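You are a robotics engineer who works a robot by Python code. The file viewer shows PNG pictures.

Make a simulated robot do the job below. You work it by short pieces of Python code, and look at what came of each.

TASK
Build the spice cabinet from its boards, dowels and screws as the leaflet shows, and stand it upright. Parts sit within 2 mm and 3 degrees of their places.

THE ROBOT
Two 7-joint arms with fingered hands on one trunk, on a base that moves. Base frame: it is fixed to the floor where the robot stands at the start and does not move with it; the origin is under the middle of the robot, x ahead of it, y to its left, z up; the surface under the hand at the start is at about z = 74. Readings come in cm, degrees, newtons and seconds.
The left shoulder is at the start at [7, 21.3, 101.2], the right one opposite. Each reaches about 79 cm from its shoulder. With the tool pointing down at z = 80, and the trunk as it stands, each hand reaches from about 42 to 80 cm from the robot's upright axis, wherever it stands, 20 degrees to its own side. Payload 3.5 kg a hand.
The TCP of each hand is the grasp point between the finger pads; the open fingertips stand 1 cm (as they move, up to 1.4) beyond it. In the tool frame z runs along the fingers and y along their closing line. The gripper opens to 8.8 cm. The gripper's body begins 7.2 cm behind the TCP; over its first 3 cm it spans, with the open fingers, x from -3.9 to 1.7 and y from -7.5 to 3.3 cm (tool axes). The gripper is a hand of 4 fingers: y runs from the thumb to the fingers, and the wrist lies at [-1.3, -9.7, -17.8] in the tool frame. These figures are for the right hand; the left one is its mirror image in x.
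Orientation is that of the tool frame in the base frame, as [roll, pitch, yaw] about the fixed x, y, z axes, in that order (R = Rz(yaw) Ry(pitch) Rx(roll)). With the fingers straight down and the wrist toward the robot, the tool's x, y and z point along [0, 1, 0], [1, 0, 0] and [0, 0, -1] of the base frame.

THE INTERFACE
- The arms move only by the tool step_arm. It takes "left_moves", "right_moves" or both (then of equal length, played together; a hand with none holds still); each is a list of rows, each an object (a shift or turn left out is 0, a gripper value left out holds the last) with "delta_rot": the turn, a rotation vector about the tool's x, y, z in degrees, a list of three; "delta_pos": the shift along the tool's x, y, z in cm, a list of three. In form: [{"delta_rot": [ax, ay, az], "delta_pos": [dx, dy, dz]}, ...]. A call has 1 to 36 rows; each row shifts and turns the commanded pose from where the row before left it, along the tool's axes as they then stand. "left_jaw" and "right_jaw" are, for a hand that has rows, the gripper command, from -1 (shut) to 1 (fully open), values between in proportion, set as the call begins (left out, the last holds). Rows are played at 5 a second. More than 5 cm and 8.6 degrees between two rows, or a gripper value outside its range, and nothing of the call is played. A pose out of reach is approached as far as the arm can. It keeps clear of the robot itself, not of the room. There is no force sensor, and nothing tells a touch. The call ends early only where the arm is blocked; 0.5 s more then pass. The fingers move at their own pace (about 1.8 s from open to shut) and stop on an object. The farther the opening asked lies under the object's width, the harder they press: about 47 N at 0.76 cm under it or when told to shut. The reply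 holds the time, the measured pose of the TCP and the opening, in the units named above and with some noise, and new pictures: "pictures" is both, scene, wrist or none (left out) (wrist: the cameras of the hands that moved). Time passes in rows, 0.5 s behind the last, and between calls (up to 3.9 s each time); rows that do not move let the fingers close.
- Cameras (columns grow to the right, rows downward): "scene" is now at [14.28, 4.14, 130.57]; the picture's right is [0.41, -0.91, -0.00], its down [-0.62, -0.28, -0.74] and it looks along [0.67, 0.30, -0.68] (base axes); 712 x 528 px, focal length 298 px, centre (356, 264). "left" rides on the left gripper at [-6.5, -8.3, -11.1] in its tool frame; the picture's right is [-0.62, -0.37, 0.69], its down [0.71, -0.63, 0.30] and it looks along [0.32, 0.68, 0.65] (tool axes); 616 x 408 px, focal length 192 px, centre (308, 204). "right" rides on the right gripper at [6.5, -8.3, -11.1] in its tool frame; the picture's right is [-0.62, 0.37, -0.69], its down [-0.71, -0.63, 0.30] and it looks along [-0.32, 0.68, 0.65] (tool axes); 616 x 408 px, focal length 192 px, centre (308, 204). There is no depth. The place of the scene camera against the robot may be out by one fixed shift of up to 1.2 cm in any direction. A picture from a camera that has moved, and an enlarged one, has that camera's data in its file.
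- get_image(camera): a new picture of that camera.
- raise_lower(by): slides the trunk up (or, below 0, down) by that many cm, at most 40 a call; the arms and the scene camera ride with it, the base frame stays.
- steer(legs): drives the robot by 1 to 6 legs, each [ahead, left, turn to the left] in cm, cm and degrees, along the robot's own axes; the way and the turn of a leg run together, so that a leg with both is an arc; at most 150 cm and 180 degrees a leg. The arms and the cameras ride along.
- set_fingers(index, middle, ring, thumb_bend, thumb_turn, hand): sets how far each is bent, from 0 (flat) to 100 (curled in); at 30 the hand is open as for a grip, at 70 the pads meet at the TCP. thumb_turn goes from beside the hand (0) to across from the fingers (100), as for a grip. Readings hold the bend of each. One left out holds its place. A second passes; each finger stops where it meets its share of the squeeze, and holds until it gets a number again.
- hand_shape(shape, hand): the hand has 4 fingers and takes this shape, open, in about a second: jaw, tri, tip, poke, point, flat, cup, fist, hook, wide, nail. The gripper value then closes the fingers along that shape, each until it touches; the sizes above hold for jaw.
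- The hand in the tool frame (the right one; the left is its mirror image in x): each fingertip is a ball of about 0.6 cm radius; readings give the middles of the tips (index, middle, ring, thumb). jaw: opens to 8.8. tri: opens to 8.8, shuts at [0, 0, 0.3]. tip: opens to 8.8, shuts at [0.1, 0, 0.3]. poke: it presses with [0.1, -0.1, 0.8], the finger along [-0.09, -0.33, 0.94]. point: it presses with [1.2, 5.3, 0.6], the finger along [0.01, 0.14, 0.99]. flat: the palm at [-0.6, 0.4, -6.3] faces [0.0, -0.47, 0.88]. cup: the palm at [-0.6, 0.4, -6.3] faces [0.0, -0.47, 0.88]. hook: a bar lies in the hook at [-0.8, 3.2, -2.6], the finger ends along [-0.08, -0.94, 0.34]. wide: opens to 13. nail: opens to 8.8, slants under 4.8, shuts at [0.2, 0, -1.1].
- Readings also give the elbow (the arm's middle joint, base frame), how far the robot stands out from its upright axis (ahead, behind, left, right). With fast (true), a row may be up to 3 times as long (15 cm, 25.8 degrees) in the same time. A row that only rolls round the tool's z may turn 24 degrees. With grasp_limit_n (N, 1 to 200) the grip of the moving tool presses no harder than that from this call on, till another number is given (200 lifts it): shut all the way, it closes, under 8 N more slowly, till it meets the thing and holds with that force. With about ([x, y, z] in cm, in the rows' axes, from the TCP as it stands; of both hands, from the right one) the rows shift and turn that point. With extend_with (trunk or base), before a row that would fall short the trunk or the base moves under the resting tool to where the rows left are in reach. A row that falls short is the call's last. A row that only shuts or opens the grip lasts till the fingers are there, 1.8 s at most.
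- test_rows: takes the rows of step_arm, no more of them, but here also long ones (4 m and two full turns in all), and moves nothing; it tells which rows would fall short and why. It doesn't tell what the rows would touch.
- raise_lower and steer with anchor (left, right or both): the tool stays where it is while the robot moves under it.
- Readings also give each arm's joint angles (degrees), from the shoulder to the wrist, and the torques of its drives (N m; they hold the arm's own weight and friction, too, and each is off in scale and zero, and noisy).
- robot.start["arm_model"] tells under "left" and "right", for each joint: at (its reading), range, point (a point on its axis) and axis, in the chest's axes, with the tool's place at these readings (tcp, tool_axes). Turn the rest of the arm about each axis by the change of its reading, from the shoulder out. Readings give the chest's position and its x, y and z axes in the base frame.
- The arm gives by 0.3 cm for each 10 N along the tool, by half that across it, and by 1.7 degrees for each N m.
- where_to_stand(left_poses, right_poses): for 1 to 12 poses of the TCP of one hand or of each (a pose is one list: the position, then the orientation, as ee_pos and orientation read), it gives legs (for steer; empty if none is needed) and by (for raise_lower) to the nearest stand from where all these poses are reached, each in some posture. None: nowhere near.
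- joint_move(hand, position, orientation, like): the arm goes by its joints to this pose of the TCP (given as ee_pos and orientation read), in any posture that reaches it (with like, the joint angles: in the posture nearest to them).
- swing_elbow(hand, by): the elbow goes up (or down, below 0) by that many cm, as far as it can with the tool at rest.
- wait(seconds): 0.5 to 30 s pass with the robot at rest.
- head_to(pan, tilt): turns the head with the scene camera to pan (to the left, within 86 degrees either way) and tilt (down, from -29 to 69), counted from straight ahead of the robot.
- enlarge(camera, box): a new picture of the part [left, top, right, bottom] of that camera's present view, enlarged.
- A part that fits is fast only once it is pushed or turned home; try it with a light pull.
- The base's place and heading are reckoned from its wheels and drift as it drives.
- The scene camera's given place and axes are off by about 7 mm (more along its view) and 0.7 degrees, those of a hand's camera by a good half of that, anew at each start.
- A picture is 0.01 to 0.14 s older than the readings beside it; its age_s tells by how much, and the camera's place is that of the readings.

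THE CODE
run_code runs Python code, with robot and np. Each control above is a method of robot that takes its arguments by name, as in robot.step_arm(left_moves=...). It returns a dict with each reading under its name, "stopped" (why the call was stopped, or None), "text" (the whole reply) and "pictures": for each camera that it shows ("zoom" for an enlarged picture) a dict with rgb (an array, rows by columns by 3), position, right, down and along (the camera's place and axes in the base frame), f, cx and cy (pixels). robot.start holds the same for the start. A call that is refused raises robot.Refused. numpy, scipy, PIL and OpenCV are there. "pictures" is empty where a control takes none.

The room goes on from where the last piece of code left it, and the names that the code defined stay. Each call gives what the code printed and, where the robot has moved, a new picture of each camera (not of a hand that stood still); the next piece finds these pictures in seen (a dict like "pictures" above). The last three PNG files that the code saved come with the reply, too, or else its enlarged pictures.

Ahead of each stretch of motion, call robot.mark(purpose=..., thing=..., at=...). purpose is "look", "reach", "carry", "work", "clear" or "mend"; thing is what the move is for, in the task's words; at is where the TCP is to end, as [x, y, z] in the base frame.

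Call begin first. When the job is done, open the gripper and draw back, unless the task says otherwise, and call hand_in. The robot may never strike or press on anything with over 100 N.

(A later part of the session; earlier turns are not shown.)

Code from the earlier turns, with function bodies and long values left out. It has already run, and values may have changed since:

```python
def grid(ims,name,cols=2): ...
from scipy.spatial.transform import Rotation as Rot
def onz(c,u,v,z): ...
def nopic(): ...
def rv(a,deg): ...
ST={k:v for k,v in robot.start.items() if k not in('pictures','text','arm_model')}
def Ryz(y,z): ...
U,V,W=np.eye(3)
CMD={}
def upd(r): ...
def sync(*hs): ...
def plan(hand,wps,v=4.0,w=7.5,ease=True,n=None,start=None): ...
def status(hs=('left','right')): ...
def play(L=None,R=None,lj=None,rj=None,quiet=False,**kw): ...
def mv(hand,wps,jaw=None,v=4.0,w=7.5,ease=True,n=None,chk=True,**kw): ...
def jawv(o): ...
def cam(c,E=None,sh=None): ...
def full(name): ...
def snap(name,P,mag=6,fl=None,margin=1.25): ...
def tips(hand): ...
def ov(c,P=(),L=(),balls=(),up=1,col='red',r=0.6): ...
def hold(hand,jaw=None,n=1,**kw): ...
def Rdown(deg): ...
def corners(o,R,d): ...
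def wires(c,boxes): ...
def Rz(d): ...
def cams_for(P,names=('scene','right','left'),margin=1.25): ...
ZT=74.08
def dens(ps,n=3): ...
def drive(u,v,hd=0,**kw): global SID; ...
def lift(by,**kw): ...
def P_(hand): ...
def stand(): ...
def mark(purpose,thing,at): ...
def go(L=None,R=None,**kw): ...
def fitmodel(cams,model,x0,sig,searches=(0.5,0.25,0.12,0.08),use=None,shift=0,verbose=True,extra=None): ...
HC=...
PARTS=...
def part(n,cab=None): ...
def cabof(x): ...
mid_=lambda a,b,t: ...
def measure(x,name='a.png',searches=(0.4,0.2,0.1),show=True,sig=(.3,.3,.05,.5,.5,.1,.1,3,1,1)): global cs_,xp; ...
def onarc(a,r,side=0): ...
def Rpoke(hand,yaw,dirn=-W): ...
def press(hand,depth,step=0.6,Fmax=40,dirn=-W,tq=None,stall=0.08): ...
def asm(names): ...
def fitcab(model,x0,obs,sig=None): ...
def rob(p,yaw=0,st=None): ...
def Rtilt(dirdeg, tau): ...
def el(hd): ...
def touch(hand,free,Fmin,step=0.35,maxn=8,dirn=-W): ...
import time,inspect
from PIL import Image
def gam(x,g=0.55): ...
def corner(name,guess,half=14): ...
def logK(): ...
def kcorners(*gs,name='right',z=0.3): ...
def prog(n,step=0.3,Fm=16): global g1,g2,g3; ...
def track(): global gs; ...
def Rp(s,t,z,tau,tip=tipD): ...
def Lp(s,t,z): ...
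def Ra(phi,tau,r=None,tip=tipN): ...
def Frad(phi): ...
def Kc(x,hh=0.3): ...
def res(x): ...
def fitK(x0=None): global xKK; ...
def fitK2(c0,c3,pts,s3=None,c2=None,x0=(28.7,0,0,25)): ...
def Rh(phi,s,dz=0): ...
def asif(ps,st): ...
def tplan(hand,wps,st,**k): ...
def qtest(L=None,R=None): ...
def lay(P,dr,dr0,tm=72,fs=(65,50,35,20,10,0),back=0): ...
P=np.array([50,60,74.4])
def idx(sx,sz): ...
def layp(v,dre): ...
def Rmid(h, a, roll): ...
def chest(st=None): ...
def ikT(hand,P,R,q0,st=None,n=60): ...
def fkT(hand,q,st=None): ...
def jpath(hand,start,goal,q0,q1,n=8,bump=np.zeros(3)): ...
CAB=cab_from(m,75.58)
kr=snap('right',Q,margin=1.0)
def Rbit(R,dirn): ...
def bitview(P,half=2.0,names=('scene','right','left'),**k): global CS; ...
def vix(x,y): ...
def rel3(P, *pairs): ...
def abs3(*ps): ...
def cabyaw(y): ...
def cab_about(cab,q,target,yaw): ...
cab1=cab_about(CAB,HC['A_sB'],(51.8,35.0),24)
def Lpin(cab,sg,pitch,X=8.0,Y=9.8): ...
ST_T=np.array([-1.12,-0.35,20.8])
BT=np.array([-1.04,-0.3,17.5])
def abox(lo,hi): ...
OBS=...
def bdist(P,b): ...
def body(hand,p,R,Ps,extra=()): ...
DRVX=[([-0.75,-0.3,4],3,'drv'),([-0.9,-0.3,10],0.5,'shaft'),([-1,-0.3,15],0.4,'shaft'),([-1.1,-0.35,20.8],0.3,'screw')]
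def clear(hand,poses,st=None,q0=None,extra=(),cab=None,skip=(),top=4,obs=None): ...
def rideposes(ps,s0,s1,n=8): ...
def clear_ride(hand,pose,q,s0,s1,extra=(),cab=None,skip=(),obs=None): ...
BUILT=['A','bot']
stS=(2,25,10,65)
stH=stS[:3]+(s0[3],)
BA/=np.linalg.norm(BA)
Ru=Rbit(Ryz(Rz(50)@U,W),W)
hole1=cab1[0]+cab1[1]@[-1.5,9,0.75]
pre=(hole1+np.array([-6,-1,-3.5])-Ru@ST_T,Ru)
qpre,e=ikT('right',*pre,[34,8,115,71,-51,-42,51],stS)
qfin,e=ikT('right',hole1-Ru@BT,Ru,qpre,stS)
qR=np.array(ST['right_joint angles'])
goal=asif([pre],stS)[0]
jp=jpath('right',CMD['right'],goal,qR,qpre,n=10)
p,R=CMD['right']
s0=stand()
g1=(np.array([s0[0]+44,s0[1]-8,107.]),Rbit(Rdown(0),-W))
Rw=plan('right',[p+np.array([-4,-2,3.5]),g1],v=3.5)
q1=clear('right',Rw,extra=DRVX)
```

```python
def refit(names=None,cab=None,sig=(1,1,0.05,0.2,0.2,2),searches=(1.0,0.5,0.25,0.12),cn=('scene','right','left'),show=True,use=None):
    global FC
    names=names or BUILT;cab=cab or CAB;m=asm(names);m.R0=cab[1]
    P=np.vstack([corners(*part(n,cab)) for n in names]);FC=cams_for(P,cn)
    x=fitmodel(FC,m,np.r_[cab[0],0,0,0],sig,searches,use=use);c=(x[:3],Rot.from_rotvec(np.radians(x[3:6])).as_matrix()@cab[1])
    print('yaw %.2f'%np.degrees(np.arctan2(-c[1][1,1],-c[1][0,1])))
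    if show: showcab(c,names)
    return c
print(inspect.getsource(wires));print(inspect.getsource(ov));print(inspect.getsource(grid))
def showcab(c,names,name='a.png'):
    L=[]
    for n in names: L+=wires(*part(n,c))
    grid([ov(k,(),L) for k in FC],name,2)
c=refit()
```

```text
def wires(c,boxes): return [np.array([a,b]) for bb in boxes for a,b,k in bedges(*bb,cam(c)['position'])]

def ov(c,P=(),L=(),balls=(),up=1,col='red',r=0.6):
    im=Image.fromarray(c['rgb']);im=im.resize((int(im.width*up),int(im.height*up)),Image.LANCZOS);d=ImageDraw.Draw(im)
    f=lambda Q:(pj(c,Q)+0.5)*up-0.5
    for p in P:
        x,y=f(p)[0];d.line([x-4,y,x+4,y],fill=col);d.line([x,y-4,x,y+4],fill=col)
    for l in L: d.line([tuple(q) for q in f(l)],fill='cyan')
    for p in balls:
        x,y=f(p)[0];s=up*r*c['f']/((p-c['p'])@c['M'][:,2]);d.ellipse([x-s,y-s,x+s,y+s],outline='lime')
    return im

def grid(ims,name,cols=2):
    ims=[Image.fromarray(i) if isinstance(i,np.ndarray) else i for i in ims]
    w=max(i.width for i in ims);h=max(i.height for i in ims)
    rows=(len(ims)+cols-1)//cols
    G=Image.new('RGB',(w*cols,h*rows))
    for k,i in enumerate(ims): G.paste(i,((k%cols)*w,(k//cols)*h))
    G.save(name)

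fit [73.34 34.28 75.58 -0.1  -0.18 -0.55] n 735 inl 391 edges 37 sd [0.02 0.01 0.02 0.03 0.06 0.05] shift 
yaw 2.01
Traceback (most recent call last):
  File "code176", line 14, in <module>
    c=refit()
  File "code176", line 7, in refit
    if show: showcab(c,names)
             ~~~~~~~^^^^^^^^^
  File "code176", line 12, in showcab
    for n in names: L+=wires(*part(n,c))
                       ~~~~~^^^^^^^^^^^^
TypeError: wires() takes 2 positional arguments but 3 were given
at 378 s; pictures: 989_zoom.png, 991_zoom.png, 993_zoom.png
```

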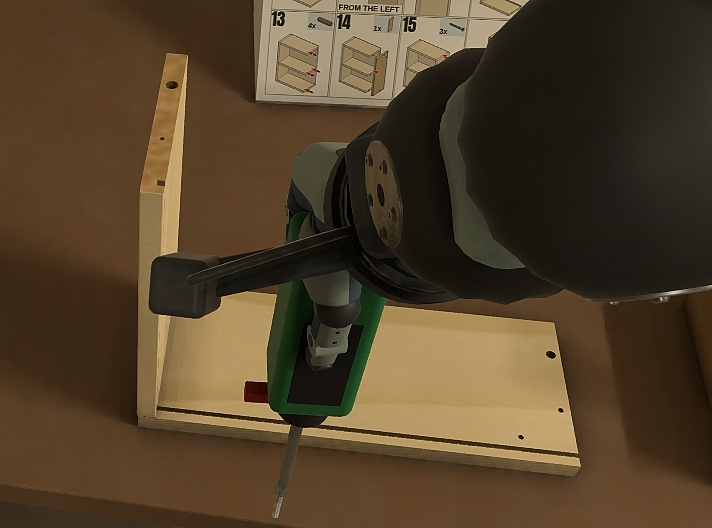

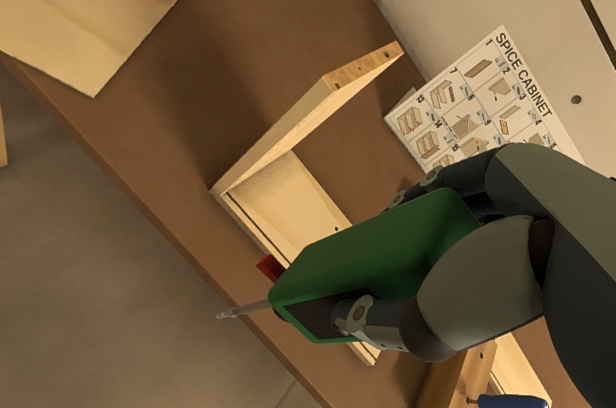

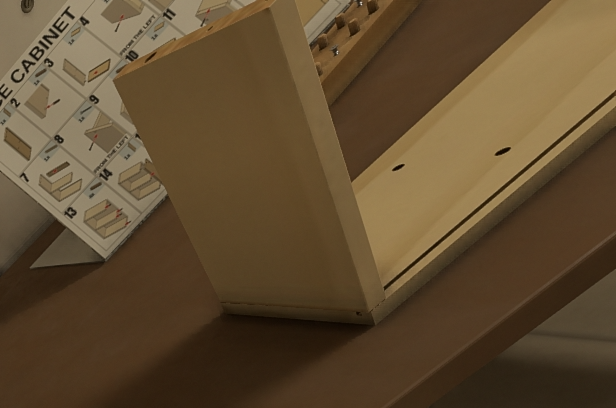

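```python
def showcab(c,names,name='a.png'):
    grid([ov(k,(),wires(k,[part(n,c) for n in names])) for k in FC],name,2)
CAB=(np.array([73.34,34.28,75.58]),cabyaw(2.0))
print('table edge',onz(cam(FC[0]),2,484,ZT),onz(cam(FC[0]),230,524,ZT),onz(cam(FC[1]),30,80,ZT),onz(cam(FC[1]),330,385,ZT),onz(cam(FC[2]),600,258,ZT),onz(cam(FC[2]),390,400,ZT))
s0=stand();stS=s0[:3]+(65,)
cab1=cab_about(CAB,HC['A_sB'],(51.8,35.0),24)
Lg=Lpin(CAB,-1,5,X=10);Lpre=(Lg[0]-Lg[1][:,2]*9.5,Lg[1])
qLp,e=ikT('left',*Lpre,[147,26,79,115,48,41,-116],stS);print(qLp.round(),e)
clear('left',dens([Lpre,Lg]+[Lpin(cab1,-1,5,X=10)],4),stS,qLp,skip=('bot',))
qpre,e=ikT('right',*pre,qpre,stS);print(qpre.round(),e)
qR=np.array(ST['right_joint angles']);qL=np.array(ST['left_joint angles'])
jR=jpath('right',CMD['right'],asif([pre],stS)[0],qR,qpre,n=10);jL=jpath('left',CMD['left'],asif([Lpre],stS)[0],qL,qLp,n=8)
for a,b in jR: print(a.round(),(a+b@ST_T).round(),b[:,2].round(2),b[:,1].round(2))
for a,b in jL: print(a.round(),b[:,2].round(2),b[:,1].round(2))
Rw=plan('right',jR,v=4,w=7.5);Lw=plan('left',jL,v=4,w=7.5)
clear('right',Rw,extra=DRVX);clear('left',Lw)
clear_ride('right',Rw[-1],qpre,s0,stS,DRVX);clear_ride('left',Lw[-1],qLp,s0,stS)
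print(len(Rw),len(Lw),qtest(L=Lw,R=Rw));nopic()
```

```text
table edge [52.31 43.22 74.08] [52.01 25.54 74.08] [52.23 53.12 74.08] [54.75  3.63 74.08] [51.62 27.02 74.08] [52.47 39.94 74.08]
[ 140.   36.   84.  107.   30.    9. -131.] 2.2857009050007822e-07
left ikerr 0.0 [(3.9, 'table', 'cam', 4), (7.3, 'A', 'hand', 4), (11.6, 'bench', 'elbow', 0), (32.0, 'rack', 'tcp', 4)] q [149, 26, 87, 112, 60, 24, -104]
[ 22.   9. 110.  76. -59. -46.  44.] 5.003717804557609e-09
[ 42.  32. 103.] [35. 35. 84.] [-0.31  0.22 -0.92] [ 0.93  0.27 -0.25]
[ 37.  39. 102.] [24. 46. 87.] [-0.59  0.37 -0.71] [ 0.8   0.41 -0.45]
[ 32.  45. 104.] [16. 54. 95.] [-0.79  0.46 -0.4 ] [ 0.61  0.55 -0.56]
[ 30.  49. 108.] [ 12.  58. 106.] [-0.87  0.5  -0.04] [ 0.42  0.7  -0.58]
[ 31.  51. 111.] [ 13.  60. 117.] [-0.82  0.47  0.32] [ 0.27  0.82 -0.51]
[ 34.  50. 114.] [ 19.  58. 126.] [-0.68  0.4   0.61] [ 0.2   0.91 -0.37]
[ 39.  48. 114.] [ 28.  54. 131.] [-0.49  0.29  0.82] [ 0.21  0.95 -0.21]
[ 43.  45. 112.] [ 36.  48. 131.] [-0.29  0.17  0.94] [ 0.32  0.95 -0.08]
[ 46.  39. 107.] [ 43.  41. 127.] [-0.11  0.06  0.99] [ 0.47  0.88 -0.  ]
[ 46.  34. 100.] [ 46.  34. 121.] [ 0.02 -0.01  1.  ] [ 0.64  0.77 -0.  ]
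[ 38.  68. 104.] [ 0.28 -0.04 -0.96] [ 0.92 -0.27  0.28]
[ 44.  63. 102.] [ 0.3   0.02 -0.95] [ 0.81 -0.53  0.24]
[ 49.  56. 102.] [ 0.4   0.07 -0.91] [ 0.64 -0.74  0.22]
[ 53.  49. 105.] [ 0.55  0.09 -0.83] [ 0.44 -0.88  0.19]
[ 56.  43. 110.] [ 0.71  0.08 -0.7 ] [ 0.26 -0.96  0.15]
[ 57.  37. 117.] [ 0.85  0.05 -0.53] [ 0.12 -0.99  0.09]
[ 57.  34. 127.] [ 0.95  0.03 -0.31] [ 0.05 -1.    0.04]
[ 54.  33. 137.] [ 1.    0.03 -0.09] [ 0.03 -1.    0.  ]
right ikerr 0.0 [(7.6, 'bot', 'cam', 23), (11.4, 'table', 'wrist', 27), (16.3, 'A', 'wrist', 25), (25.6, 'blue', 'elbow', 19)] q [23, 9, 109, 75, -61, -45, 44]
left ikerr 0.0 [(12.3, 'bot', 'tcp', 11), (27.5, 'table', 'tcp', 7), (32.6, 'A', 'tcp', 9), (32.8, 'bench', 'tcp', 3)] q [147, 35, 73, 107, 23, 8, -127]
right ride [(3.3, 'table', 'hand', 6), (9.6, 'A', 'hand', 5), (9.6, 'bot', 'hand', 5), (33.1, 'block', 'elbow', 2)]
left ride [(4.3, 'bot', 'tcp', 13), (10.1, 'table', 'hand', 13), (11.0, 'A', 'tcp', 13), (11.6, 'bench', 'elbow', 13)]
28 21 (True, 'every row is in reach ')
at 378 s; pictures: scene, n.png
```

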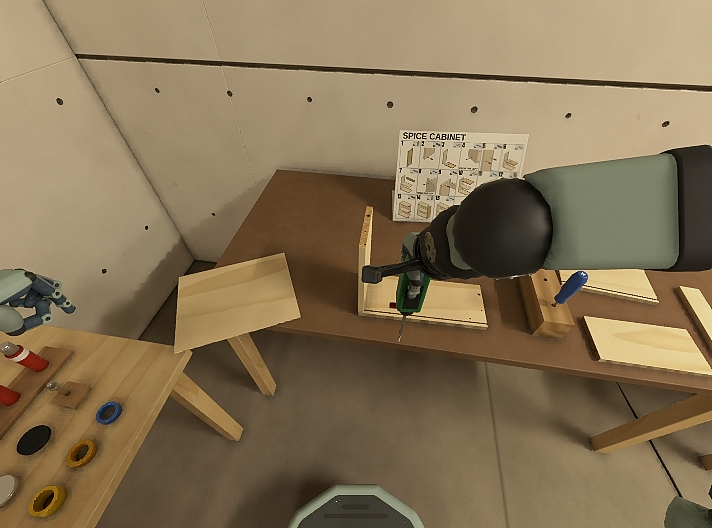

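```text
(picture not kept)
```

```python
goalR=asif([pre],stS)[0]
def Rel(psi,elv,tw):
    # tool z at azimuth psi, elevation elv; y = horizontal right of psi, twisted by tw about z
    z=Rz(psi)@U*np.cos(np.radians(elv))+W*np.sin(np.radians(elv));y=Rz(psi-90)@U
    return rv(z,tw+1e-9)@Ryz(y,z)
for psi,tw,pm in [(80,20,[45,30,108]),(70,20,[44,26,108]),(90,20,[46,32,108]),(80,40,[45,30,108])]:
    mids=[(np.array([46,25,106.]),Rel(psi+5,-45,tw*0.2)),(np.array(pm,float),Rel(psi,0,tw)),(np.array([46,32,106.]),Rel(psi+5,45,(tw+140-psi)/2))]
    Rw=plan('right',mids+[goalR],v=4,w=7.5);q=clear('right',Rw,extra=DRVX);print(psi,tw,len(Rw),qtest(R=Rw))
```

```text
right ikerr 3.5 [(9.5, 'bot', 'hand', 25), (11.4, 'table', 'wrist', 27), (16.7, 'A', 'wrist', 27), (24.3, 'blue', 'elbow', 20)] q [22, 9, 109, 75, -61, -45, 44]
80 20 28 (False, 'right hand would fall short: row 9, 10, 11, 12 (row 9: joint 4 at its end (1 is at the shoulder); short by 0.4 cm and 4.0 degrees; another posture of the arm reache')
right ikerr 10.5 [(9.6, 'bot', 'hand', 28), (11.4, 'table', 'wrist', 28), (16.3, 'A', 'screw', 2), (24.5, 'blue', 'elbow', 13)] q [22, 9, 109, 76, -60, -45, 44]
70 20 29 (False, 'right hand would fall short: row 8, 9, 10, 11, 12, 13, 14 (row 8: joint 4 at its end (1 is at the shoulder); short by 0.4 cm and 7.0 degrees; another posture of the')
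right ikerr 0.0 [(9.5, 'bot', 'hand', 23), (11.4, 'table', 'wrist', 26), (16.7, 'A', 'wrist', 26), (24.1, 'blue', 'elbow', 20)] q [23, 9, 109, 75, -61, -45, 44]
90 20 27 (True, 'every row is in reach ')
right ikerr 2.1 [(9.6, 'bot', 'hand', 27), (11.4, 'table', 'wrist', 27), (16.7, 'A', 'wrist', 27), (24.0, 'blue', 'elbow', 21)] q [23, 9, 108, 75, -61, -45, 45]
80 40 28 (False, 'right hand would fall short: row 12, 14 (row 12: joint 4 at its end (1 is at the shoulder); short by 0.5 cm and 4.0 degrees; another posture of the arm reaches the ')
at 378 s; pictures: scene
```

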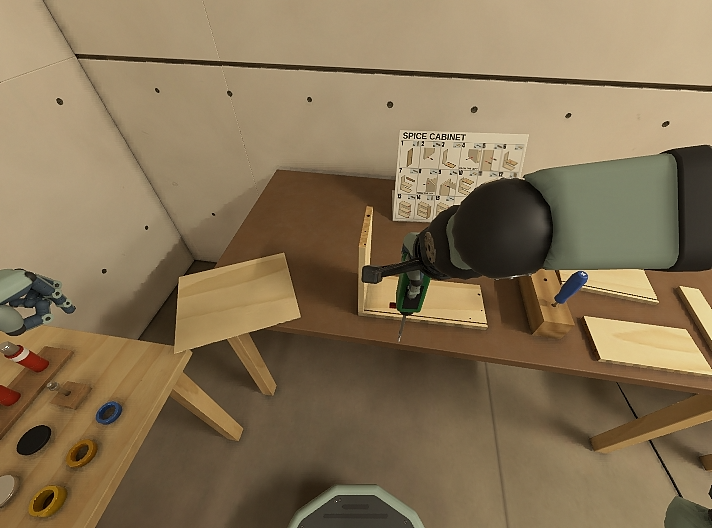

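```python
pre=(pre[0]-U*1.5,pre[1]);goalR=asif([pre],stS)[0]
mids=[(np.array([46,25,106.]),Rel(97,-45,4)),(np.array([46,33,108.]),Rel(92,0,20)),(np.array([45.5,33,106.]),Rel(95,45,35))]
Rw=plan('right',mids+[goalR],v=4,w=7.5)
gL=asif([Lpre],stS)[0]
Lw=plan('left',[(np.array([42,66,120.]),jL[1][1]),(np.array([51,50,131.]),jL[4][1]),gL],n=len(Rw)-4)
def mutual(Lw,Rw,exR=(),exL=(),st=None):
    qa=np.array(ST['left_joint angles']);qb=np.array(ST['right_joint angles']);best=(99,)
    for i in range(max(len(Lw),len(Rw))):
        a=Lw[min(i,len(Lw)-1)];b=Rw[min(i,len(Rw)-1)]
        qa,_=ikT('left',*a,qa,st,n=12);qb,_=ikT('right',*b,qb,st,n=12)
        Pa,ra,na=body('left',*a,fkT('left',qa,st)[2],exL);Pb,rb,nb=body('right',*b,fkT('right',qb,st)[2],exR)
        d=np.linalg.norm(Pa[:,None]-Pb[None],axis=2)-ra[:,None]-rb[None];j=np.unravel_index(d.argmin(),d.shape)
        if d[j]<best[0]: best=(round(float(d[j]),1),na[j[0]],nb[j[1]],i)
    print('mutual',best)
mutual(Lw,Rw,DRVX);clear('left',Lw);print(qtest(L=Lw,R=Rw))
```

```text
mutual (5.9, 'cam', 'screw', 22)
left ikerr 12.1 [(33.4, 'bot', 'cam', 22), (37.6, 'bench', 'tcp', 0), (39.4, 'table', 'tcp', 0), (56.0, 'A', 'tcp', 0)] q [169, 11, 24, 108, -20, 8, -104]
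(False, "left hand would fall short: row 18, 19, 20, 21, 22, 23 (row 18: the arm would meet the robot's body; short by 0.5 cm and 1.0 degrees; another posture of the arm rea")
at 378 s; pictures: scene
```

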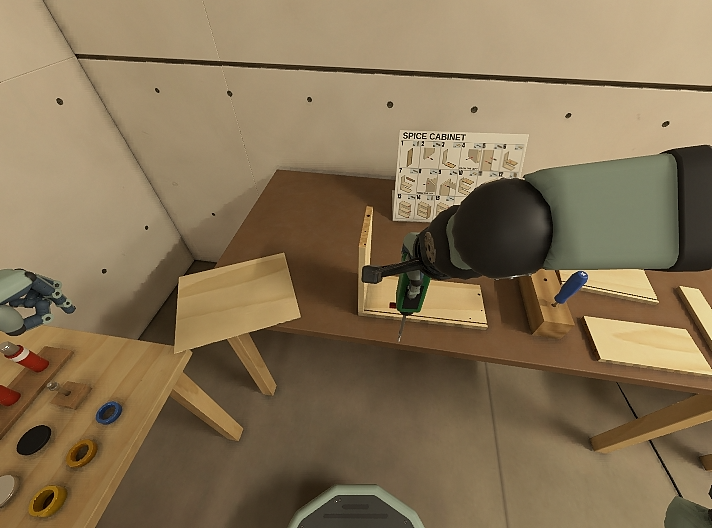

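```python
Lw0=plan('left',jL,v=4,w=7.5)
for dl in (10,14,18):
    Lw=[CMD['left']]*dl+Lw0;mutual(Lw,Rw,DRVX)
for dr_ in (6,10,14):
    mutual(Lw0,[CMD['right']]*dr_+Rw,DRVX)
```

```text
mutual (0.6, 'palm2', 'screw', 23)
mutual (2.9, 'palm', 'screw', 28)
mutual (2.9, 'palm', 'screw', 32)
mutual (5.9, 'cam', 'screw', 28)
mutual (5.9, 'cam', 'screw', 32)
mutual (5.9, 'cam', 'screw', 36)
at 378 s; pictures: none, as the robot has not moved
```

```python
mark('carry','screw',pre[0])
go(L=Lw0,R=[CMD['right']]*7+Rw)
r=upd(robot.hand_shape(shape='jaw',hand='left'))
print(ST['right_fingertips'])
pR,RR=P_('right');bitview(pR+RR@(BT+ST_T)/2,half=3)
```

```text
left at [ 54.39  32.71 136.49] dev [ 0.27 -0.15 -0.1 ] rot [-0.2  0.3  0.1] open 0.02 q [170, 21, 38, 108, -6, 6, -111]
right at [44.98 33.71 99.74] dev [ 0.  -0.1 -0.2] rot [ 0.1  0.5 -0.2] open 2.73 q [26, 9, 98, 75, -72, -39, 48]
[[0.42, 2.27, 0.3], [-0.97, 2.26, 0.25], [-2.4, 2.17, 0.15], [-0.11, -2.57, 0.29]]
at 386 s; pictures: scene, right, left, a.png
```

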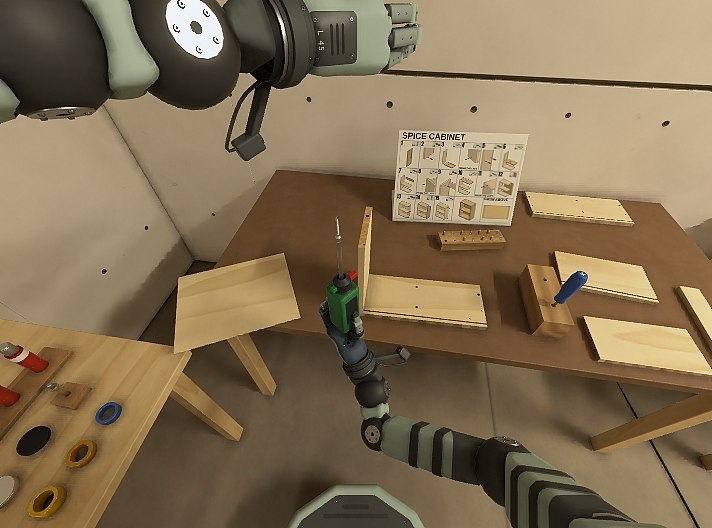

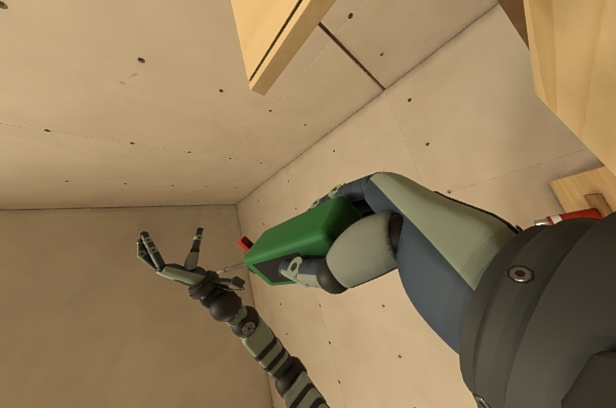

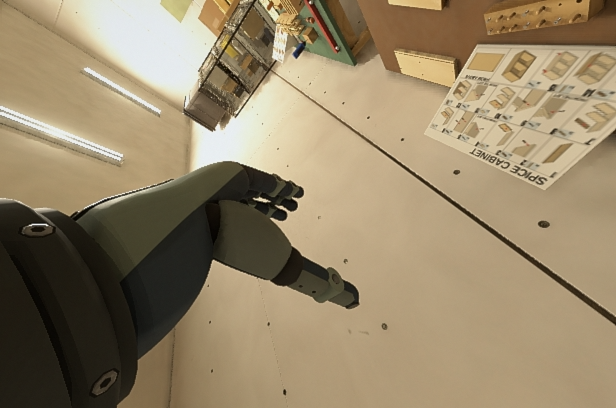

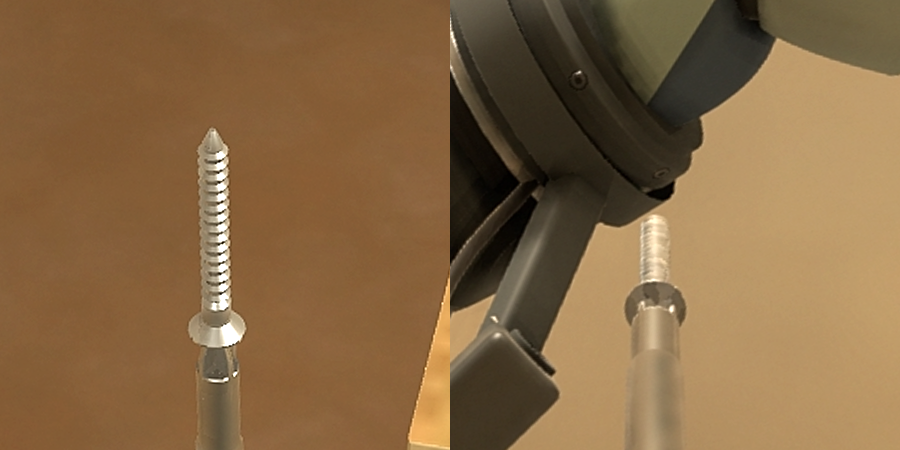

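```python
tp_=abs3((211,128),(654,219));hd_=abs3((217,330),(656,304));print(RR.T@(tp_-pR),RR.T@(hd_-pR),tp_-hd_)
ST_T=RR.T@(tp_-pR)
clear_ride('right',P_('right'),np.array(ST['right_joint angles']),stand(),stS,DRVX);clear_ride('left',P_('left'),np.array(ST['left_joint angles']),stand(),stS)
mark('carry','screw',pre[0])
lift(-40);lift(65-stand()[3]);r=upd(robot.head_to(pan=0,tilt=25));sync();status()
```

```text
abs (array([ 44.26,  34.26, 120.57]), array([0.2, 0.2]))
abs (array([ 44.31,  34.17, 116.99]), array([0.17, 0.17]))
[-1.47 -0.21 20.78] [-1.28 -0.23 17.2 ] [-0.05  0.09  3.58]
right ride [(4.8, 'table', 'hand', 6), (11.1, 'A', 'hand', 5), (11.1, 'bot', 'hand', 5), (31.6, 'block', 'elbow', 2)]
left ride [(4.0, 'bot', 'tcp', 13), (9.9, 'table', 'hand', 13), (10.8, 'A', 'tcp', 13), (19.8, 'bench', 'upper', 13)]
stand [ 2.16 24.82  9.91 75.18] None
stand [ 2.16 24.82  9.91 65.04] None
left at [54.36 32.69 86.46] dev [0. 0. 0.] rot [0. 0. 0.] open 8.27 q [170, 21, 38, 107, -6, 6, -111]
right at [45.03 33.77 49.54] dev [0. 0. 0.] rot [0. 0. 0.] open 2.79 q [27, 9, 98, 75, -72, -39, 49]
at 395 s; pictures: scene, right, left
```

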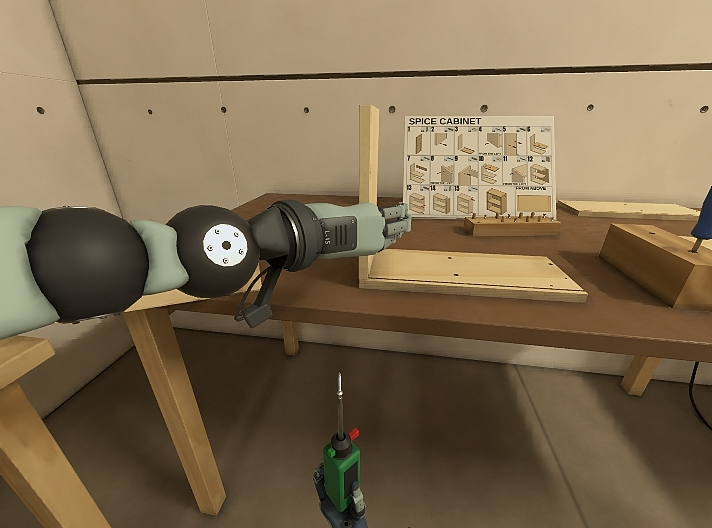

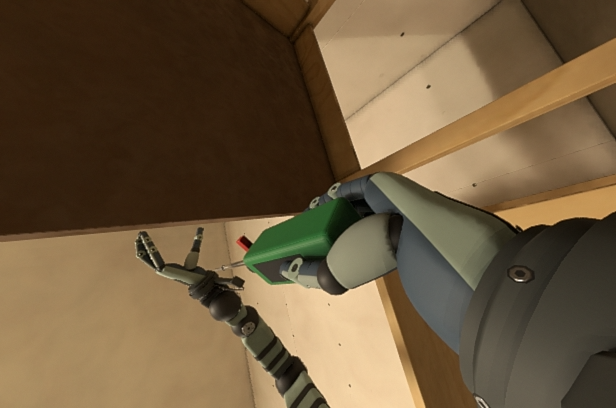

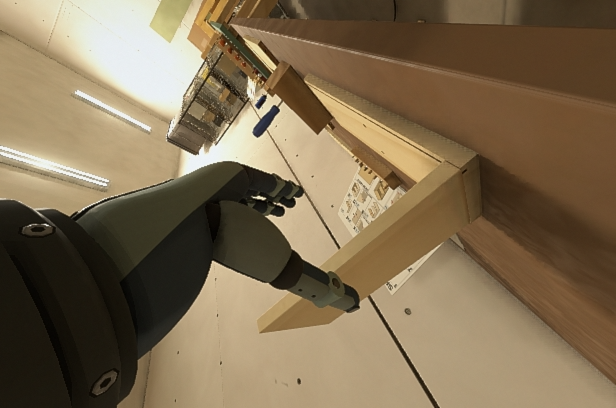

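```python
c=refit(cn=('scene','left'),sig=(1,1,0.3,0.2,0.2,1),searches=(0.6,0.3,0.15))
cr=cam(full('right'));print([onz(cr,*q,ZT-0.3).round(1) for q in [(5,241),(110,231),(280,215)]],[onz(cr,*q,71).round(1) for q in [(5,236),(110,227),(280,213)]])
cs=cam(full('scene'));print([vv.round(1) for vv in (onz(cs,500,327,ZT),onz(cs,700,343,ZT))])
```

```text
fit [73.36 34.16 75.67 -0.01 -0.05 -0.36] n 496 inl 283 edges 21 sd [0.03 0.02 0.02 0.04 0.08 0.09] shift 
yaw 1.64
[array([52.9, 15.6, 73.8]), array([52.9, 23.2, 73.8]), array([53.1, 51.5, 73.8])] [array([52.7, 16.1, 71. ]), array([52.7, 23.2, 71. ]), array([52.8, 49.4, 71. ])]
[array([52.2, 13.5, 74.1]), array([53. , -9.8, 74.1])]
at 395 s; pictures: a.png
```

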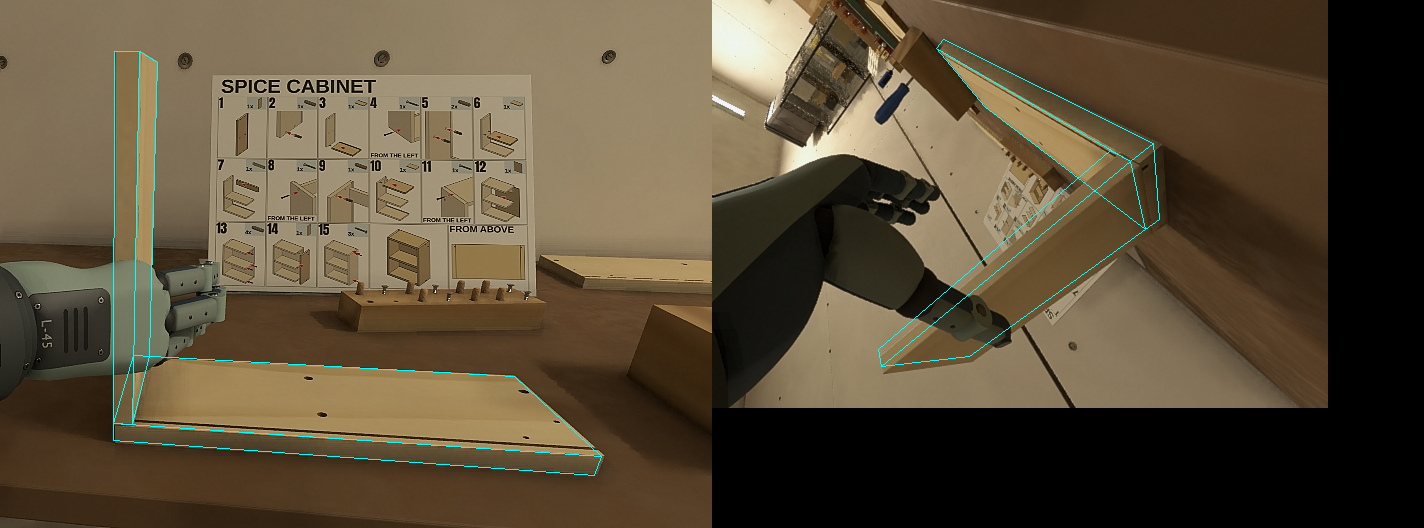

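```python
cabS=c
c2=refit(cn=('left',),cab=(c[0]+V*0.6,c[1]),sig=(1,1,0.3,0.3,0.3,0.5),searches=(0.5,0.25,0.12))
print(c2[0]+c2[1]@[10,9.8,.75]-(c[0]+c[1]@[10,9.8,.75]))
print(tips('left'))
```

```text
fit [73.22 34.76 75.51 -0.26  0.02  0.65] n 400 inl 293 edges 16 sd [0.03 0.02 0.01 0.04 0.07 0.05] shift 
yaw 2.29
[-0.13  0.53 -0.15]
[[54.68 27.69 85.96]
 [54.96 27.77 87.36]
 [54.76 27.63 88.82]
 [54.28 37.6  86.41]]
at 395 s; pictures: a.png
```

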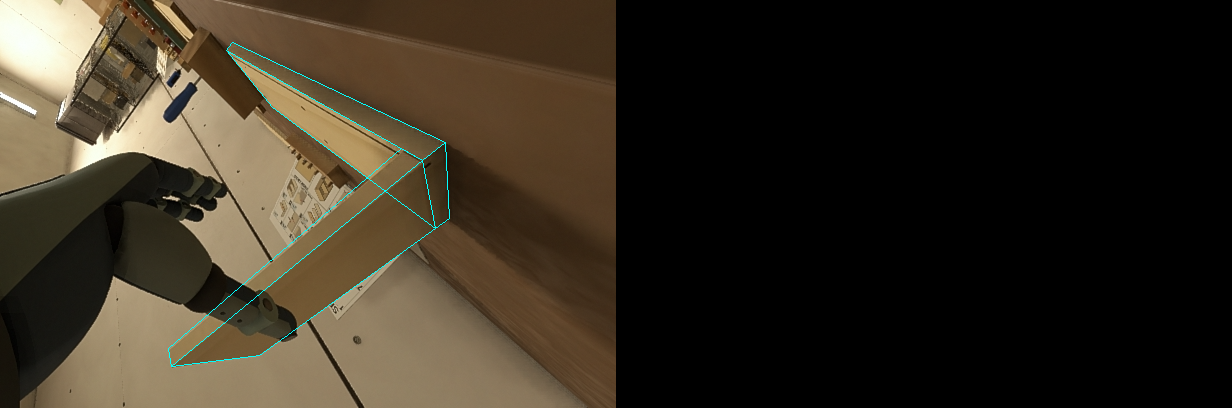

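```python
cabL=(np.array([73.25,34.72,75.58]),cabyaw(2.0))
Lg=Lpin(cabL,-1,5,X=9.0,Y=9.9);mark('reach','bottom board',Lg[0])
mv('left',[(Lg[0]-Lg[1][:,2]*5,Lg[1]),Lg],jaw=jawv(4.0),v=2.2,grasp_limit_n=25)
hold('left',-1);print(ST['left_fingertips'])
cab1=cab_about(cabL,HC['A_sB'],(51.4,35.3),24)
def slide(c0,c1,q,n=6):
    y0=np.degrees(np.arctan2(-c0[1][1,1],-c0[1][0,1]));y1=np.degrees(np.arctan2(-c1[1][1,1],-c1[1][0,1]));q=np.array(q,float)
    a=c0[0]+c0[1]@q;b=c1[0]+c1[1]@q
    return [cab_about(c0,q,a+(b-a)*t,y0+(y1-y0)*t) for t in np.arange(1,n+1)/n]
wp=[Lpin(c_,-1,5,X=9.0,Y=9.9) for c_ in slide(cabL,cab1,HC['A_sB'])]
Lw=plan('left',wp,v=1.3,w=3);mutual(Lw,[CMD['right']],DRVX);print(qtest(L=Lw))
```

```text
left at [63.37 33.59 84.53] dev [-0.01 -0.03 -0.05] rot [ 0.4 -0.   0.2] open 3.29 q [152, 18, 43, 89, -6, 2, -120]
left at [63.4  33.61 84.49] dev [ 0.02 -0.02 -0.09] rot [ 0.5 -0.   0.2] open 1.12 q [152, 18, 42, 89, -6, 2, -120]
[[-0.4, 1.07, 0.33], [1.11, 1.25, 0.28], [2.31, 1.18, 0.05], [0.11, -1.04, 0.21]]
mutual (7.9, 'cam', 'screw', 5)
(True, 'every row is in reach ')
at 399 s; pictures: scene, left
```

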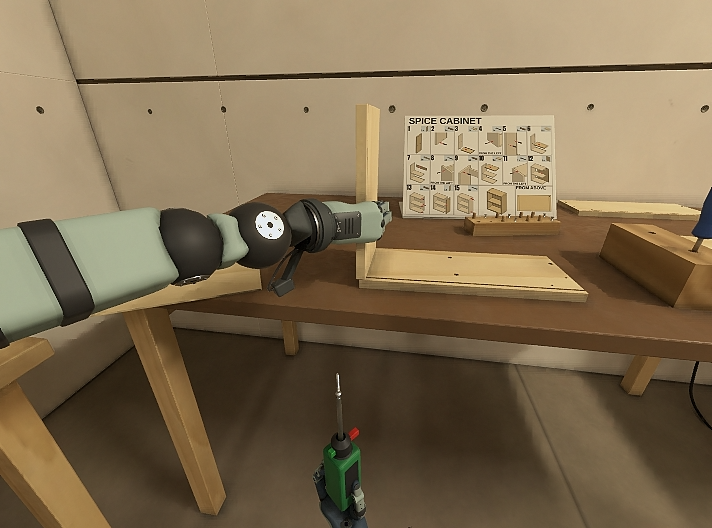

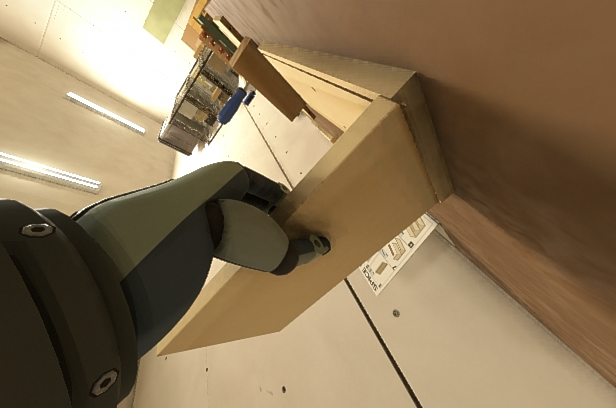

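```python
def screwpix():
    z=robot.enlarge(camera='right',box=[170,236,273,304])['pictures']['zoom']['rgb'];return z
z0=screwpix()
mark('work','left side with bottom board',wp[-1][0])
tqL=np.array(ST['left_joint torques'])
play(L=Lw);print(ST['left_fingertips'],ST['right_fingertips'])
z1=screwpix();grid([gam(z0,.8),gam(z1,.8)],'b.png')
c=refit(cn=('scene','left'),cab=cab1,sig=(1,1,0.3,1,1,4),searches=(1.2,0.6,0.3,0.15))
```

```text
left at [50.55 35.03 84.47] dev [-0.03  0.09 -0.11] rot [ 0.2 -0.1 -0.3] open 1.1 q [168, 22, 62, 117, 41, 20, -95]
[[-0.4, 1.07, 0.33], [1.11, 1.25, 0.28], [2.31, 1.18, 0.05], [0.11, -1.04, 0.21]] [[0.57, 2.18, 0.37], [-1.02, 2.23, 0.37], [-2.31, 2.19, -0.02], [0.01, -2.59, 0.21]]
fit [59.52 39.47 75.52 -0.41 -0.17 -0.26] n 449 inl 296 edges 25 sd [0.04 0.02 0.02 0.05 0.09 0.07] shift 
yaw 23.74
at 401 s; pictures: scene, left, b.png, a.png
```

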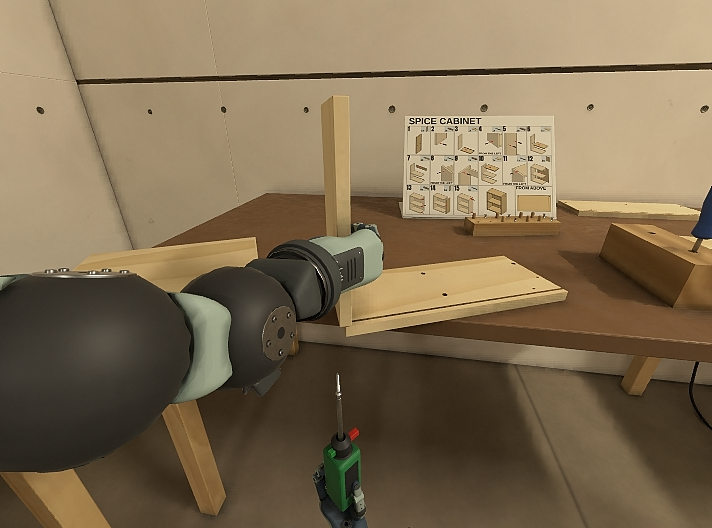

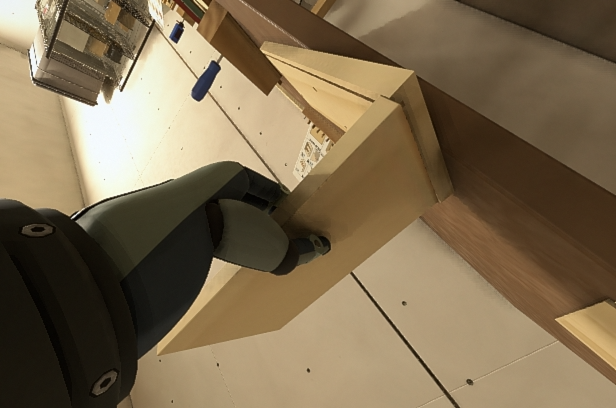

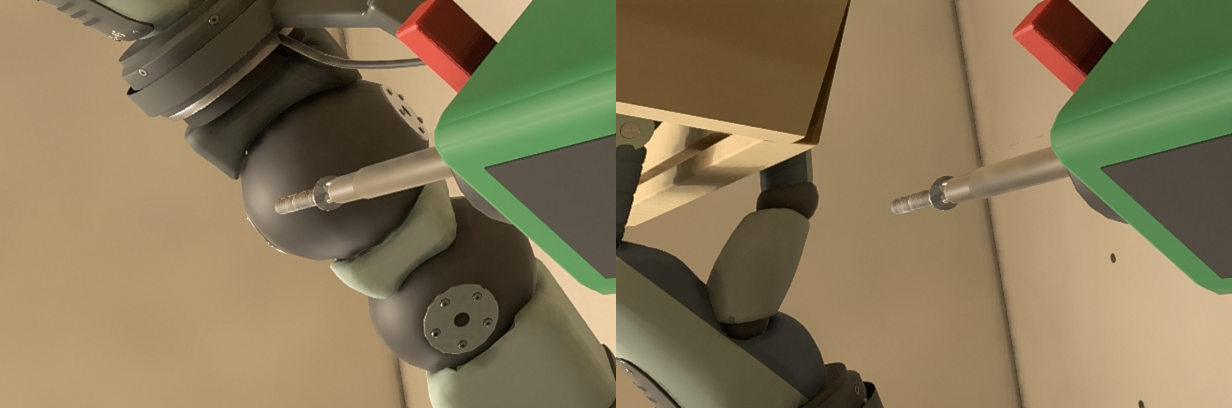

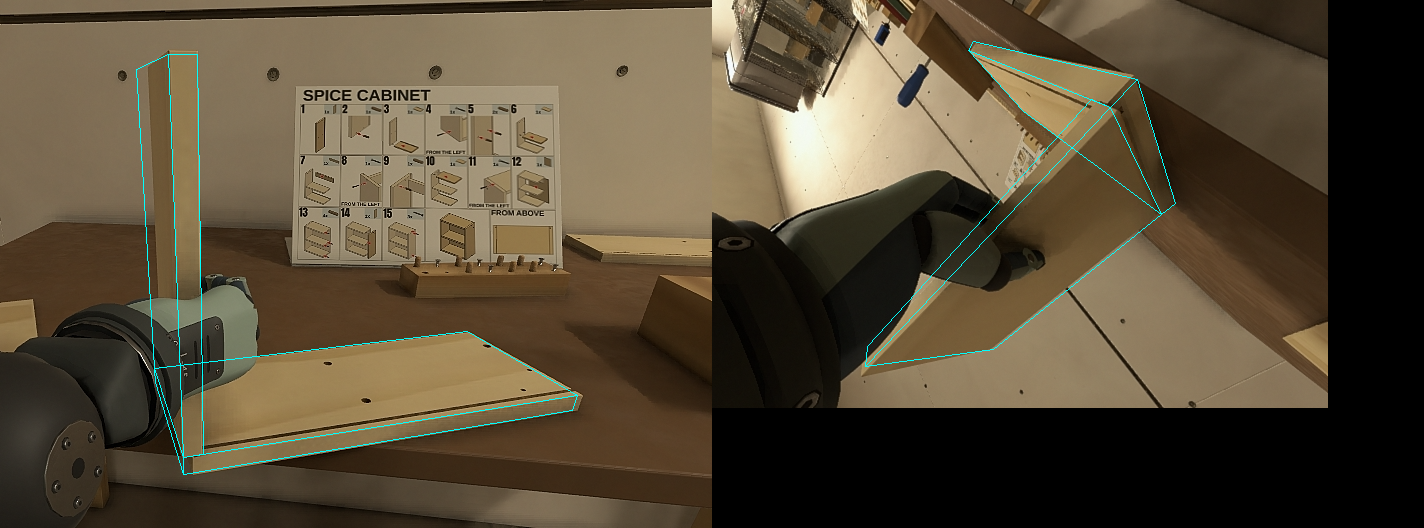

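```python
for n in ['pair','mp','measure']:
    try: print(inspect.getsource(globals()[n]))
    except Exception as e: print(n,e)
P=c[0]+c[1]@np.array([[-1.5,14,0],[2,14,2],[-1.5,0,0],[1,0,0]])
kl=snap('left',P,margin=1.15);kr=snap('right',c[0]+c[1]@np.array([[-1.5,15,-1],[-1.5,7,-1],[-1.5,14,4],[5,14,0]]))
grid([gam(kl['rgb'],.7),gam(kr['rgb'],.6)],'a.png',1);Image.open('a.png').resize((924,1224),Image.LANCZOS).save('a.png')
```

```text
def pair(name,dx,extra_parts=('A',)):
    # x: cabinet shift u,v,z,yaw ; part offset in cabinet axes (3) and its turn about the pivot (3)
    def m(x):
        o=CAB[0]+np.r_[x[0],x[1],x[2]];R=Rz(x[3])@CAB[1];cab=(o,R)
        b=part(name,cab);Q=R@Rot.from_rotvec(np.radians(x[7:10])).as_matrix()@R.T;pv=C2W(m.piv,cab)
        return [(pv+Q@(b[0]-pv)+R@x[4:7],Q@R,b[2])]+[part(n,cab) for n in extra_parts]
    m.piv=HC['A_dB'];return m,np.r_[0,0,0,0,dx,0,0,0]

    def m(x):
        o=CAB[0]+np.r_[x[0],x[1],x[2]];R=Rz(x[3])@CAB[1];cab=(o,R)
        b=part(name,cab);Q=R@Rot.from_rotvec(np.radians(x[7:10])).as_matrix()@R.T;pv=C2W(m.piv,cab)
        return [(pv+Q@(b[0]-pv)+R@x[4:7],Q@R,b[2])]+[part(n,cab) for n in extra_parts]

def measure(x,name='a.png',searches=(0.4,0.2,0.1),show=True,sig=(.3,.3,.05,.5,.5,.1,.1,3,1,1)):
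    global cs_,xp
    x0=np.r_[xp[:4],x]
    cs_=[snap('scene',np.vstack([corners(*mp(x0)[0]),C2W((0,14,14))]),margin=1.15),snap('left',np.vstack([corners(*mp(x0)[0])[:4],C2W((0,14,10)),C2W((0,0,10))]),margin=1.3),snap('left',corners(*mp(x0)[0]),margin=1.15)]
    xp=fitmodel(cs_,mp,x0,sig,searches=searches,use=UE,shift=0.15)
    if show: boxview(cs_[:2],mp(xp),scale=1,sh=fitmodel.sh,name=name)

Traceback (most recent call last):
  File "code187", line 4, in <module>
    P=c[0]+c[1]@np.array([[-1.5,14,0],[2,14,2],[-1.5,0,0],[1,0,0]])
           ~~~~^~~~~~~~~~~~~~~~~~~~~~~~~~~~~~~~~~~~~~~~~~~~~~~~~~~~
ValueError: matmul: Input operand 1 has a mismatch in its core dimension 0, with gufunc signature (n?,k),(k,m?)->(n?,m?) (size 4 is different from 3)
at 401 s; pictures: none, as the robot has not moved
```

```python
def CW(c,q): return c[0]+np.array(q,float)@c[1].T
kl=snap('left',CW(c,[[-1.5,14,0],[2,14,2],[-1.5,0,0],[1,0,0]]),margin=1.15);kr=snap('right',CW(c,[[-1.5,15,-1],[-1.5,7,-1],[-1.5,14,4],[5,14,0]]))
grid([gam(kl['rgb'],.7),gam(kr['rgb'],.6)],'a.png',1);Image.open('a.png').resize((924,1224),Image.LANCZOS).save('a.png')
```

```text
at 401 s; pictures: a.png
```

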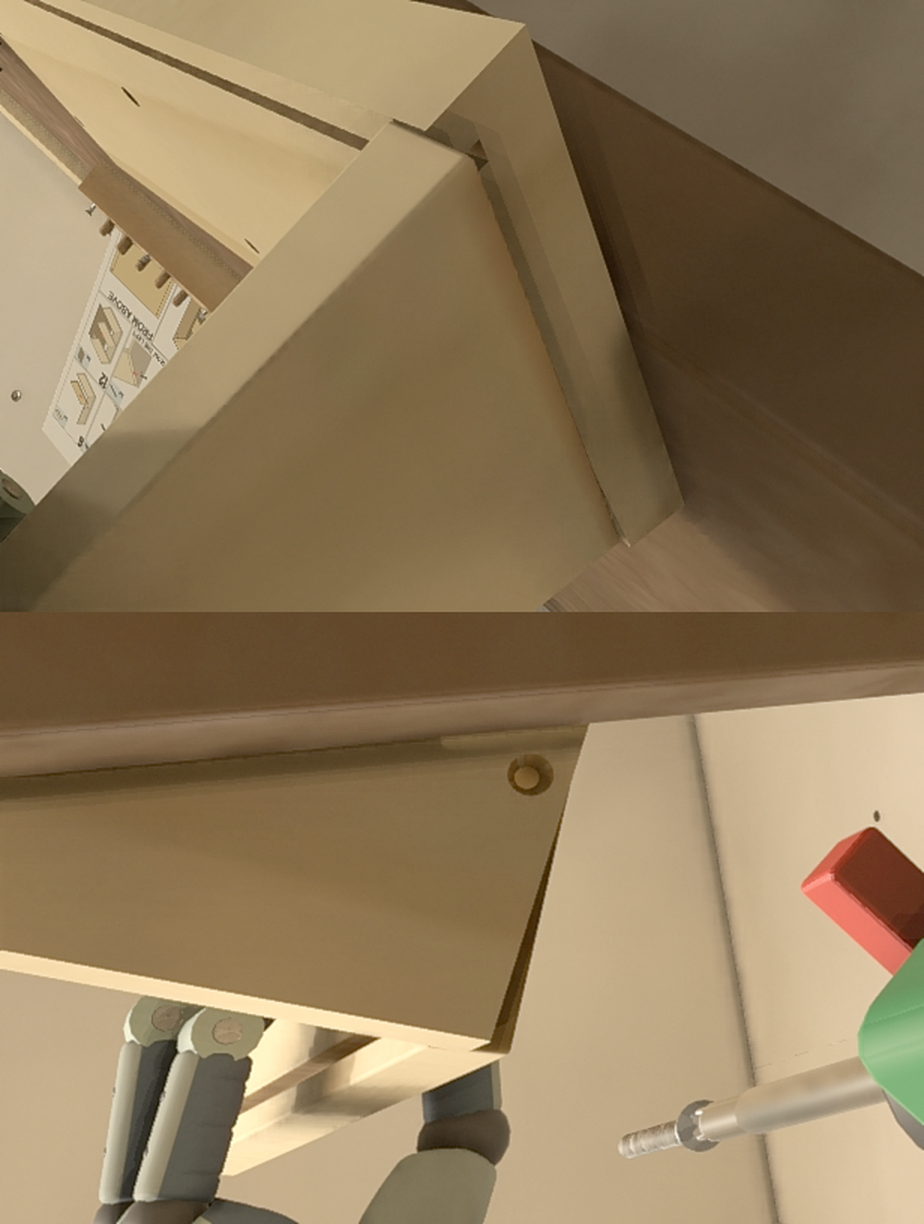

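```python
cabA=cab1
def jointview(name='a.png'):
    global kl,kr
    kl=snap('left',CW(cabA,[[-1.5,14,0],[2,14,2],[-1.5,0,0],[1,0,0]]),margin=1.15);kr=snap('right',CW(cabA,[[-1.5,15,-1],[-1.5,7,-1],[-1.5,14,4],[5,14,0]]))
    grid([gam(kl['rgb'],.7),gam(kr['rgb'],.6)],name,1);Image.open(name).resize((924,1224),Image.LANCZOS).save(name)
def turnabout(hand,P,deg,axis=W,**k):
    p,R=CMD[hand];Q=rv(axis,deg);return mv(hand,[(P+Q@(p-P),Q@R)],**k)
mark('mend','bottom board',CMD['left'][0])
turnabout('left',CW(cabA,HC['A_dB']),4.5,n=4)
jointview()
```

```text
left at [50.65 34.55 84.49] dev [-0.15  0.06 -0.09] rot [ 0.5  0.1 -0.3] open 1.11 q [163, 19, 70, 115, 52, 21, -92]
at 403 s; pictures: scene, left, a.png
```

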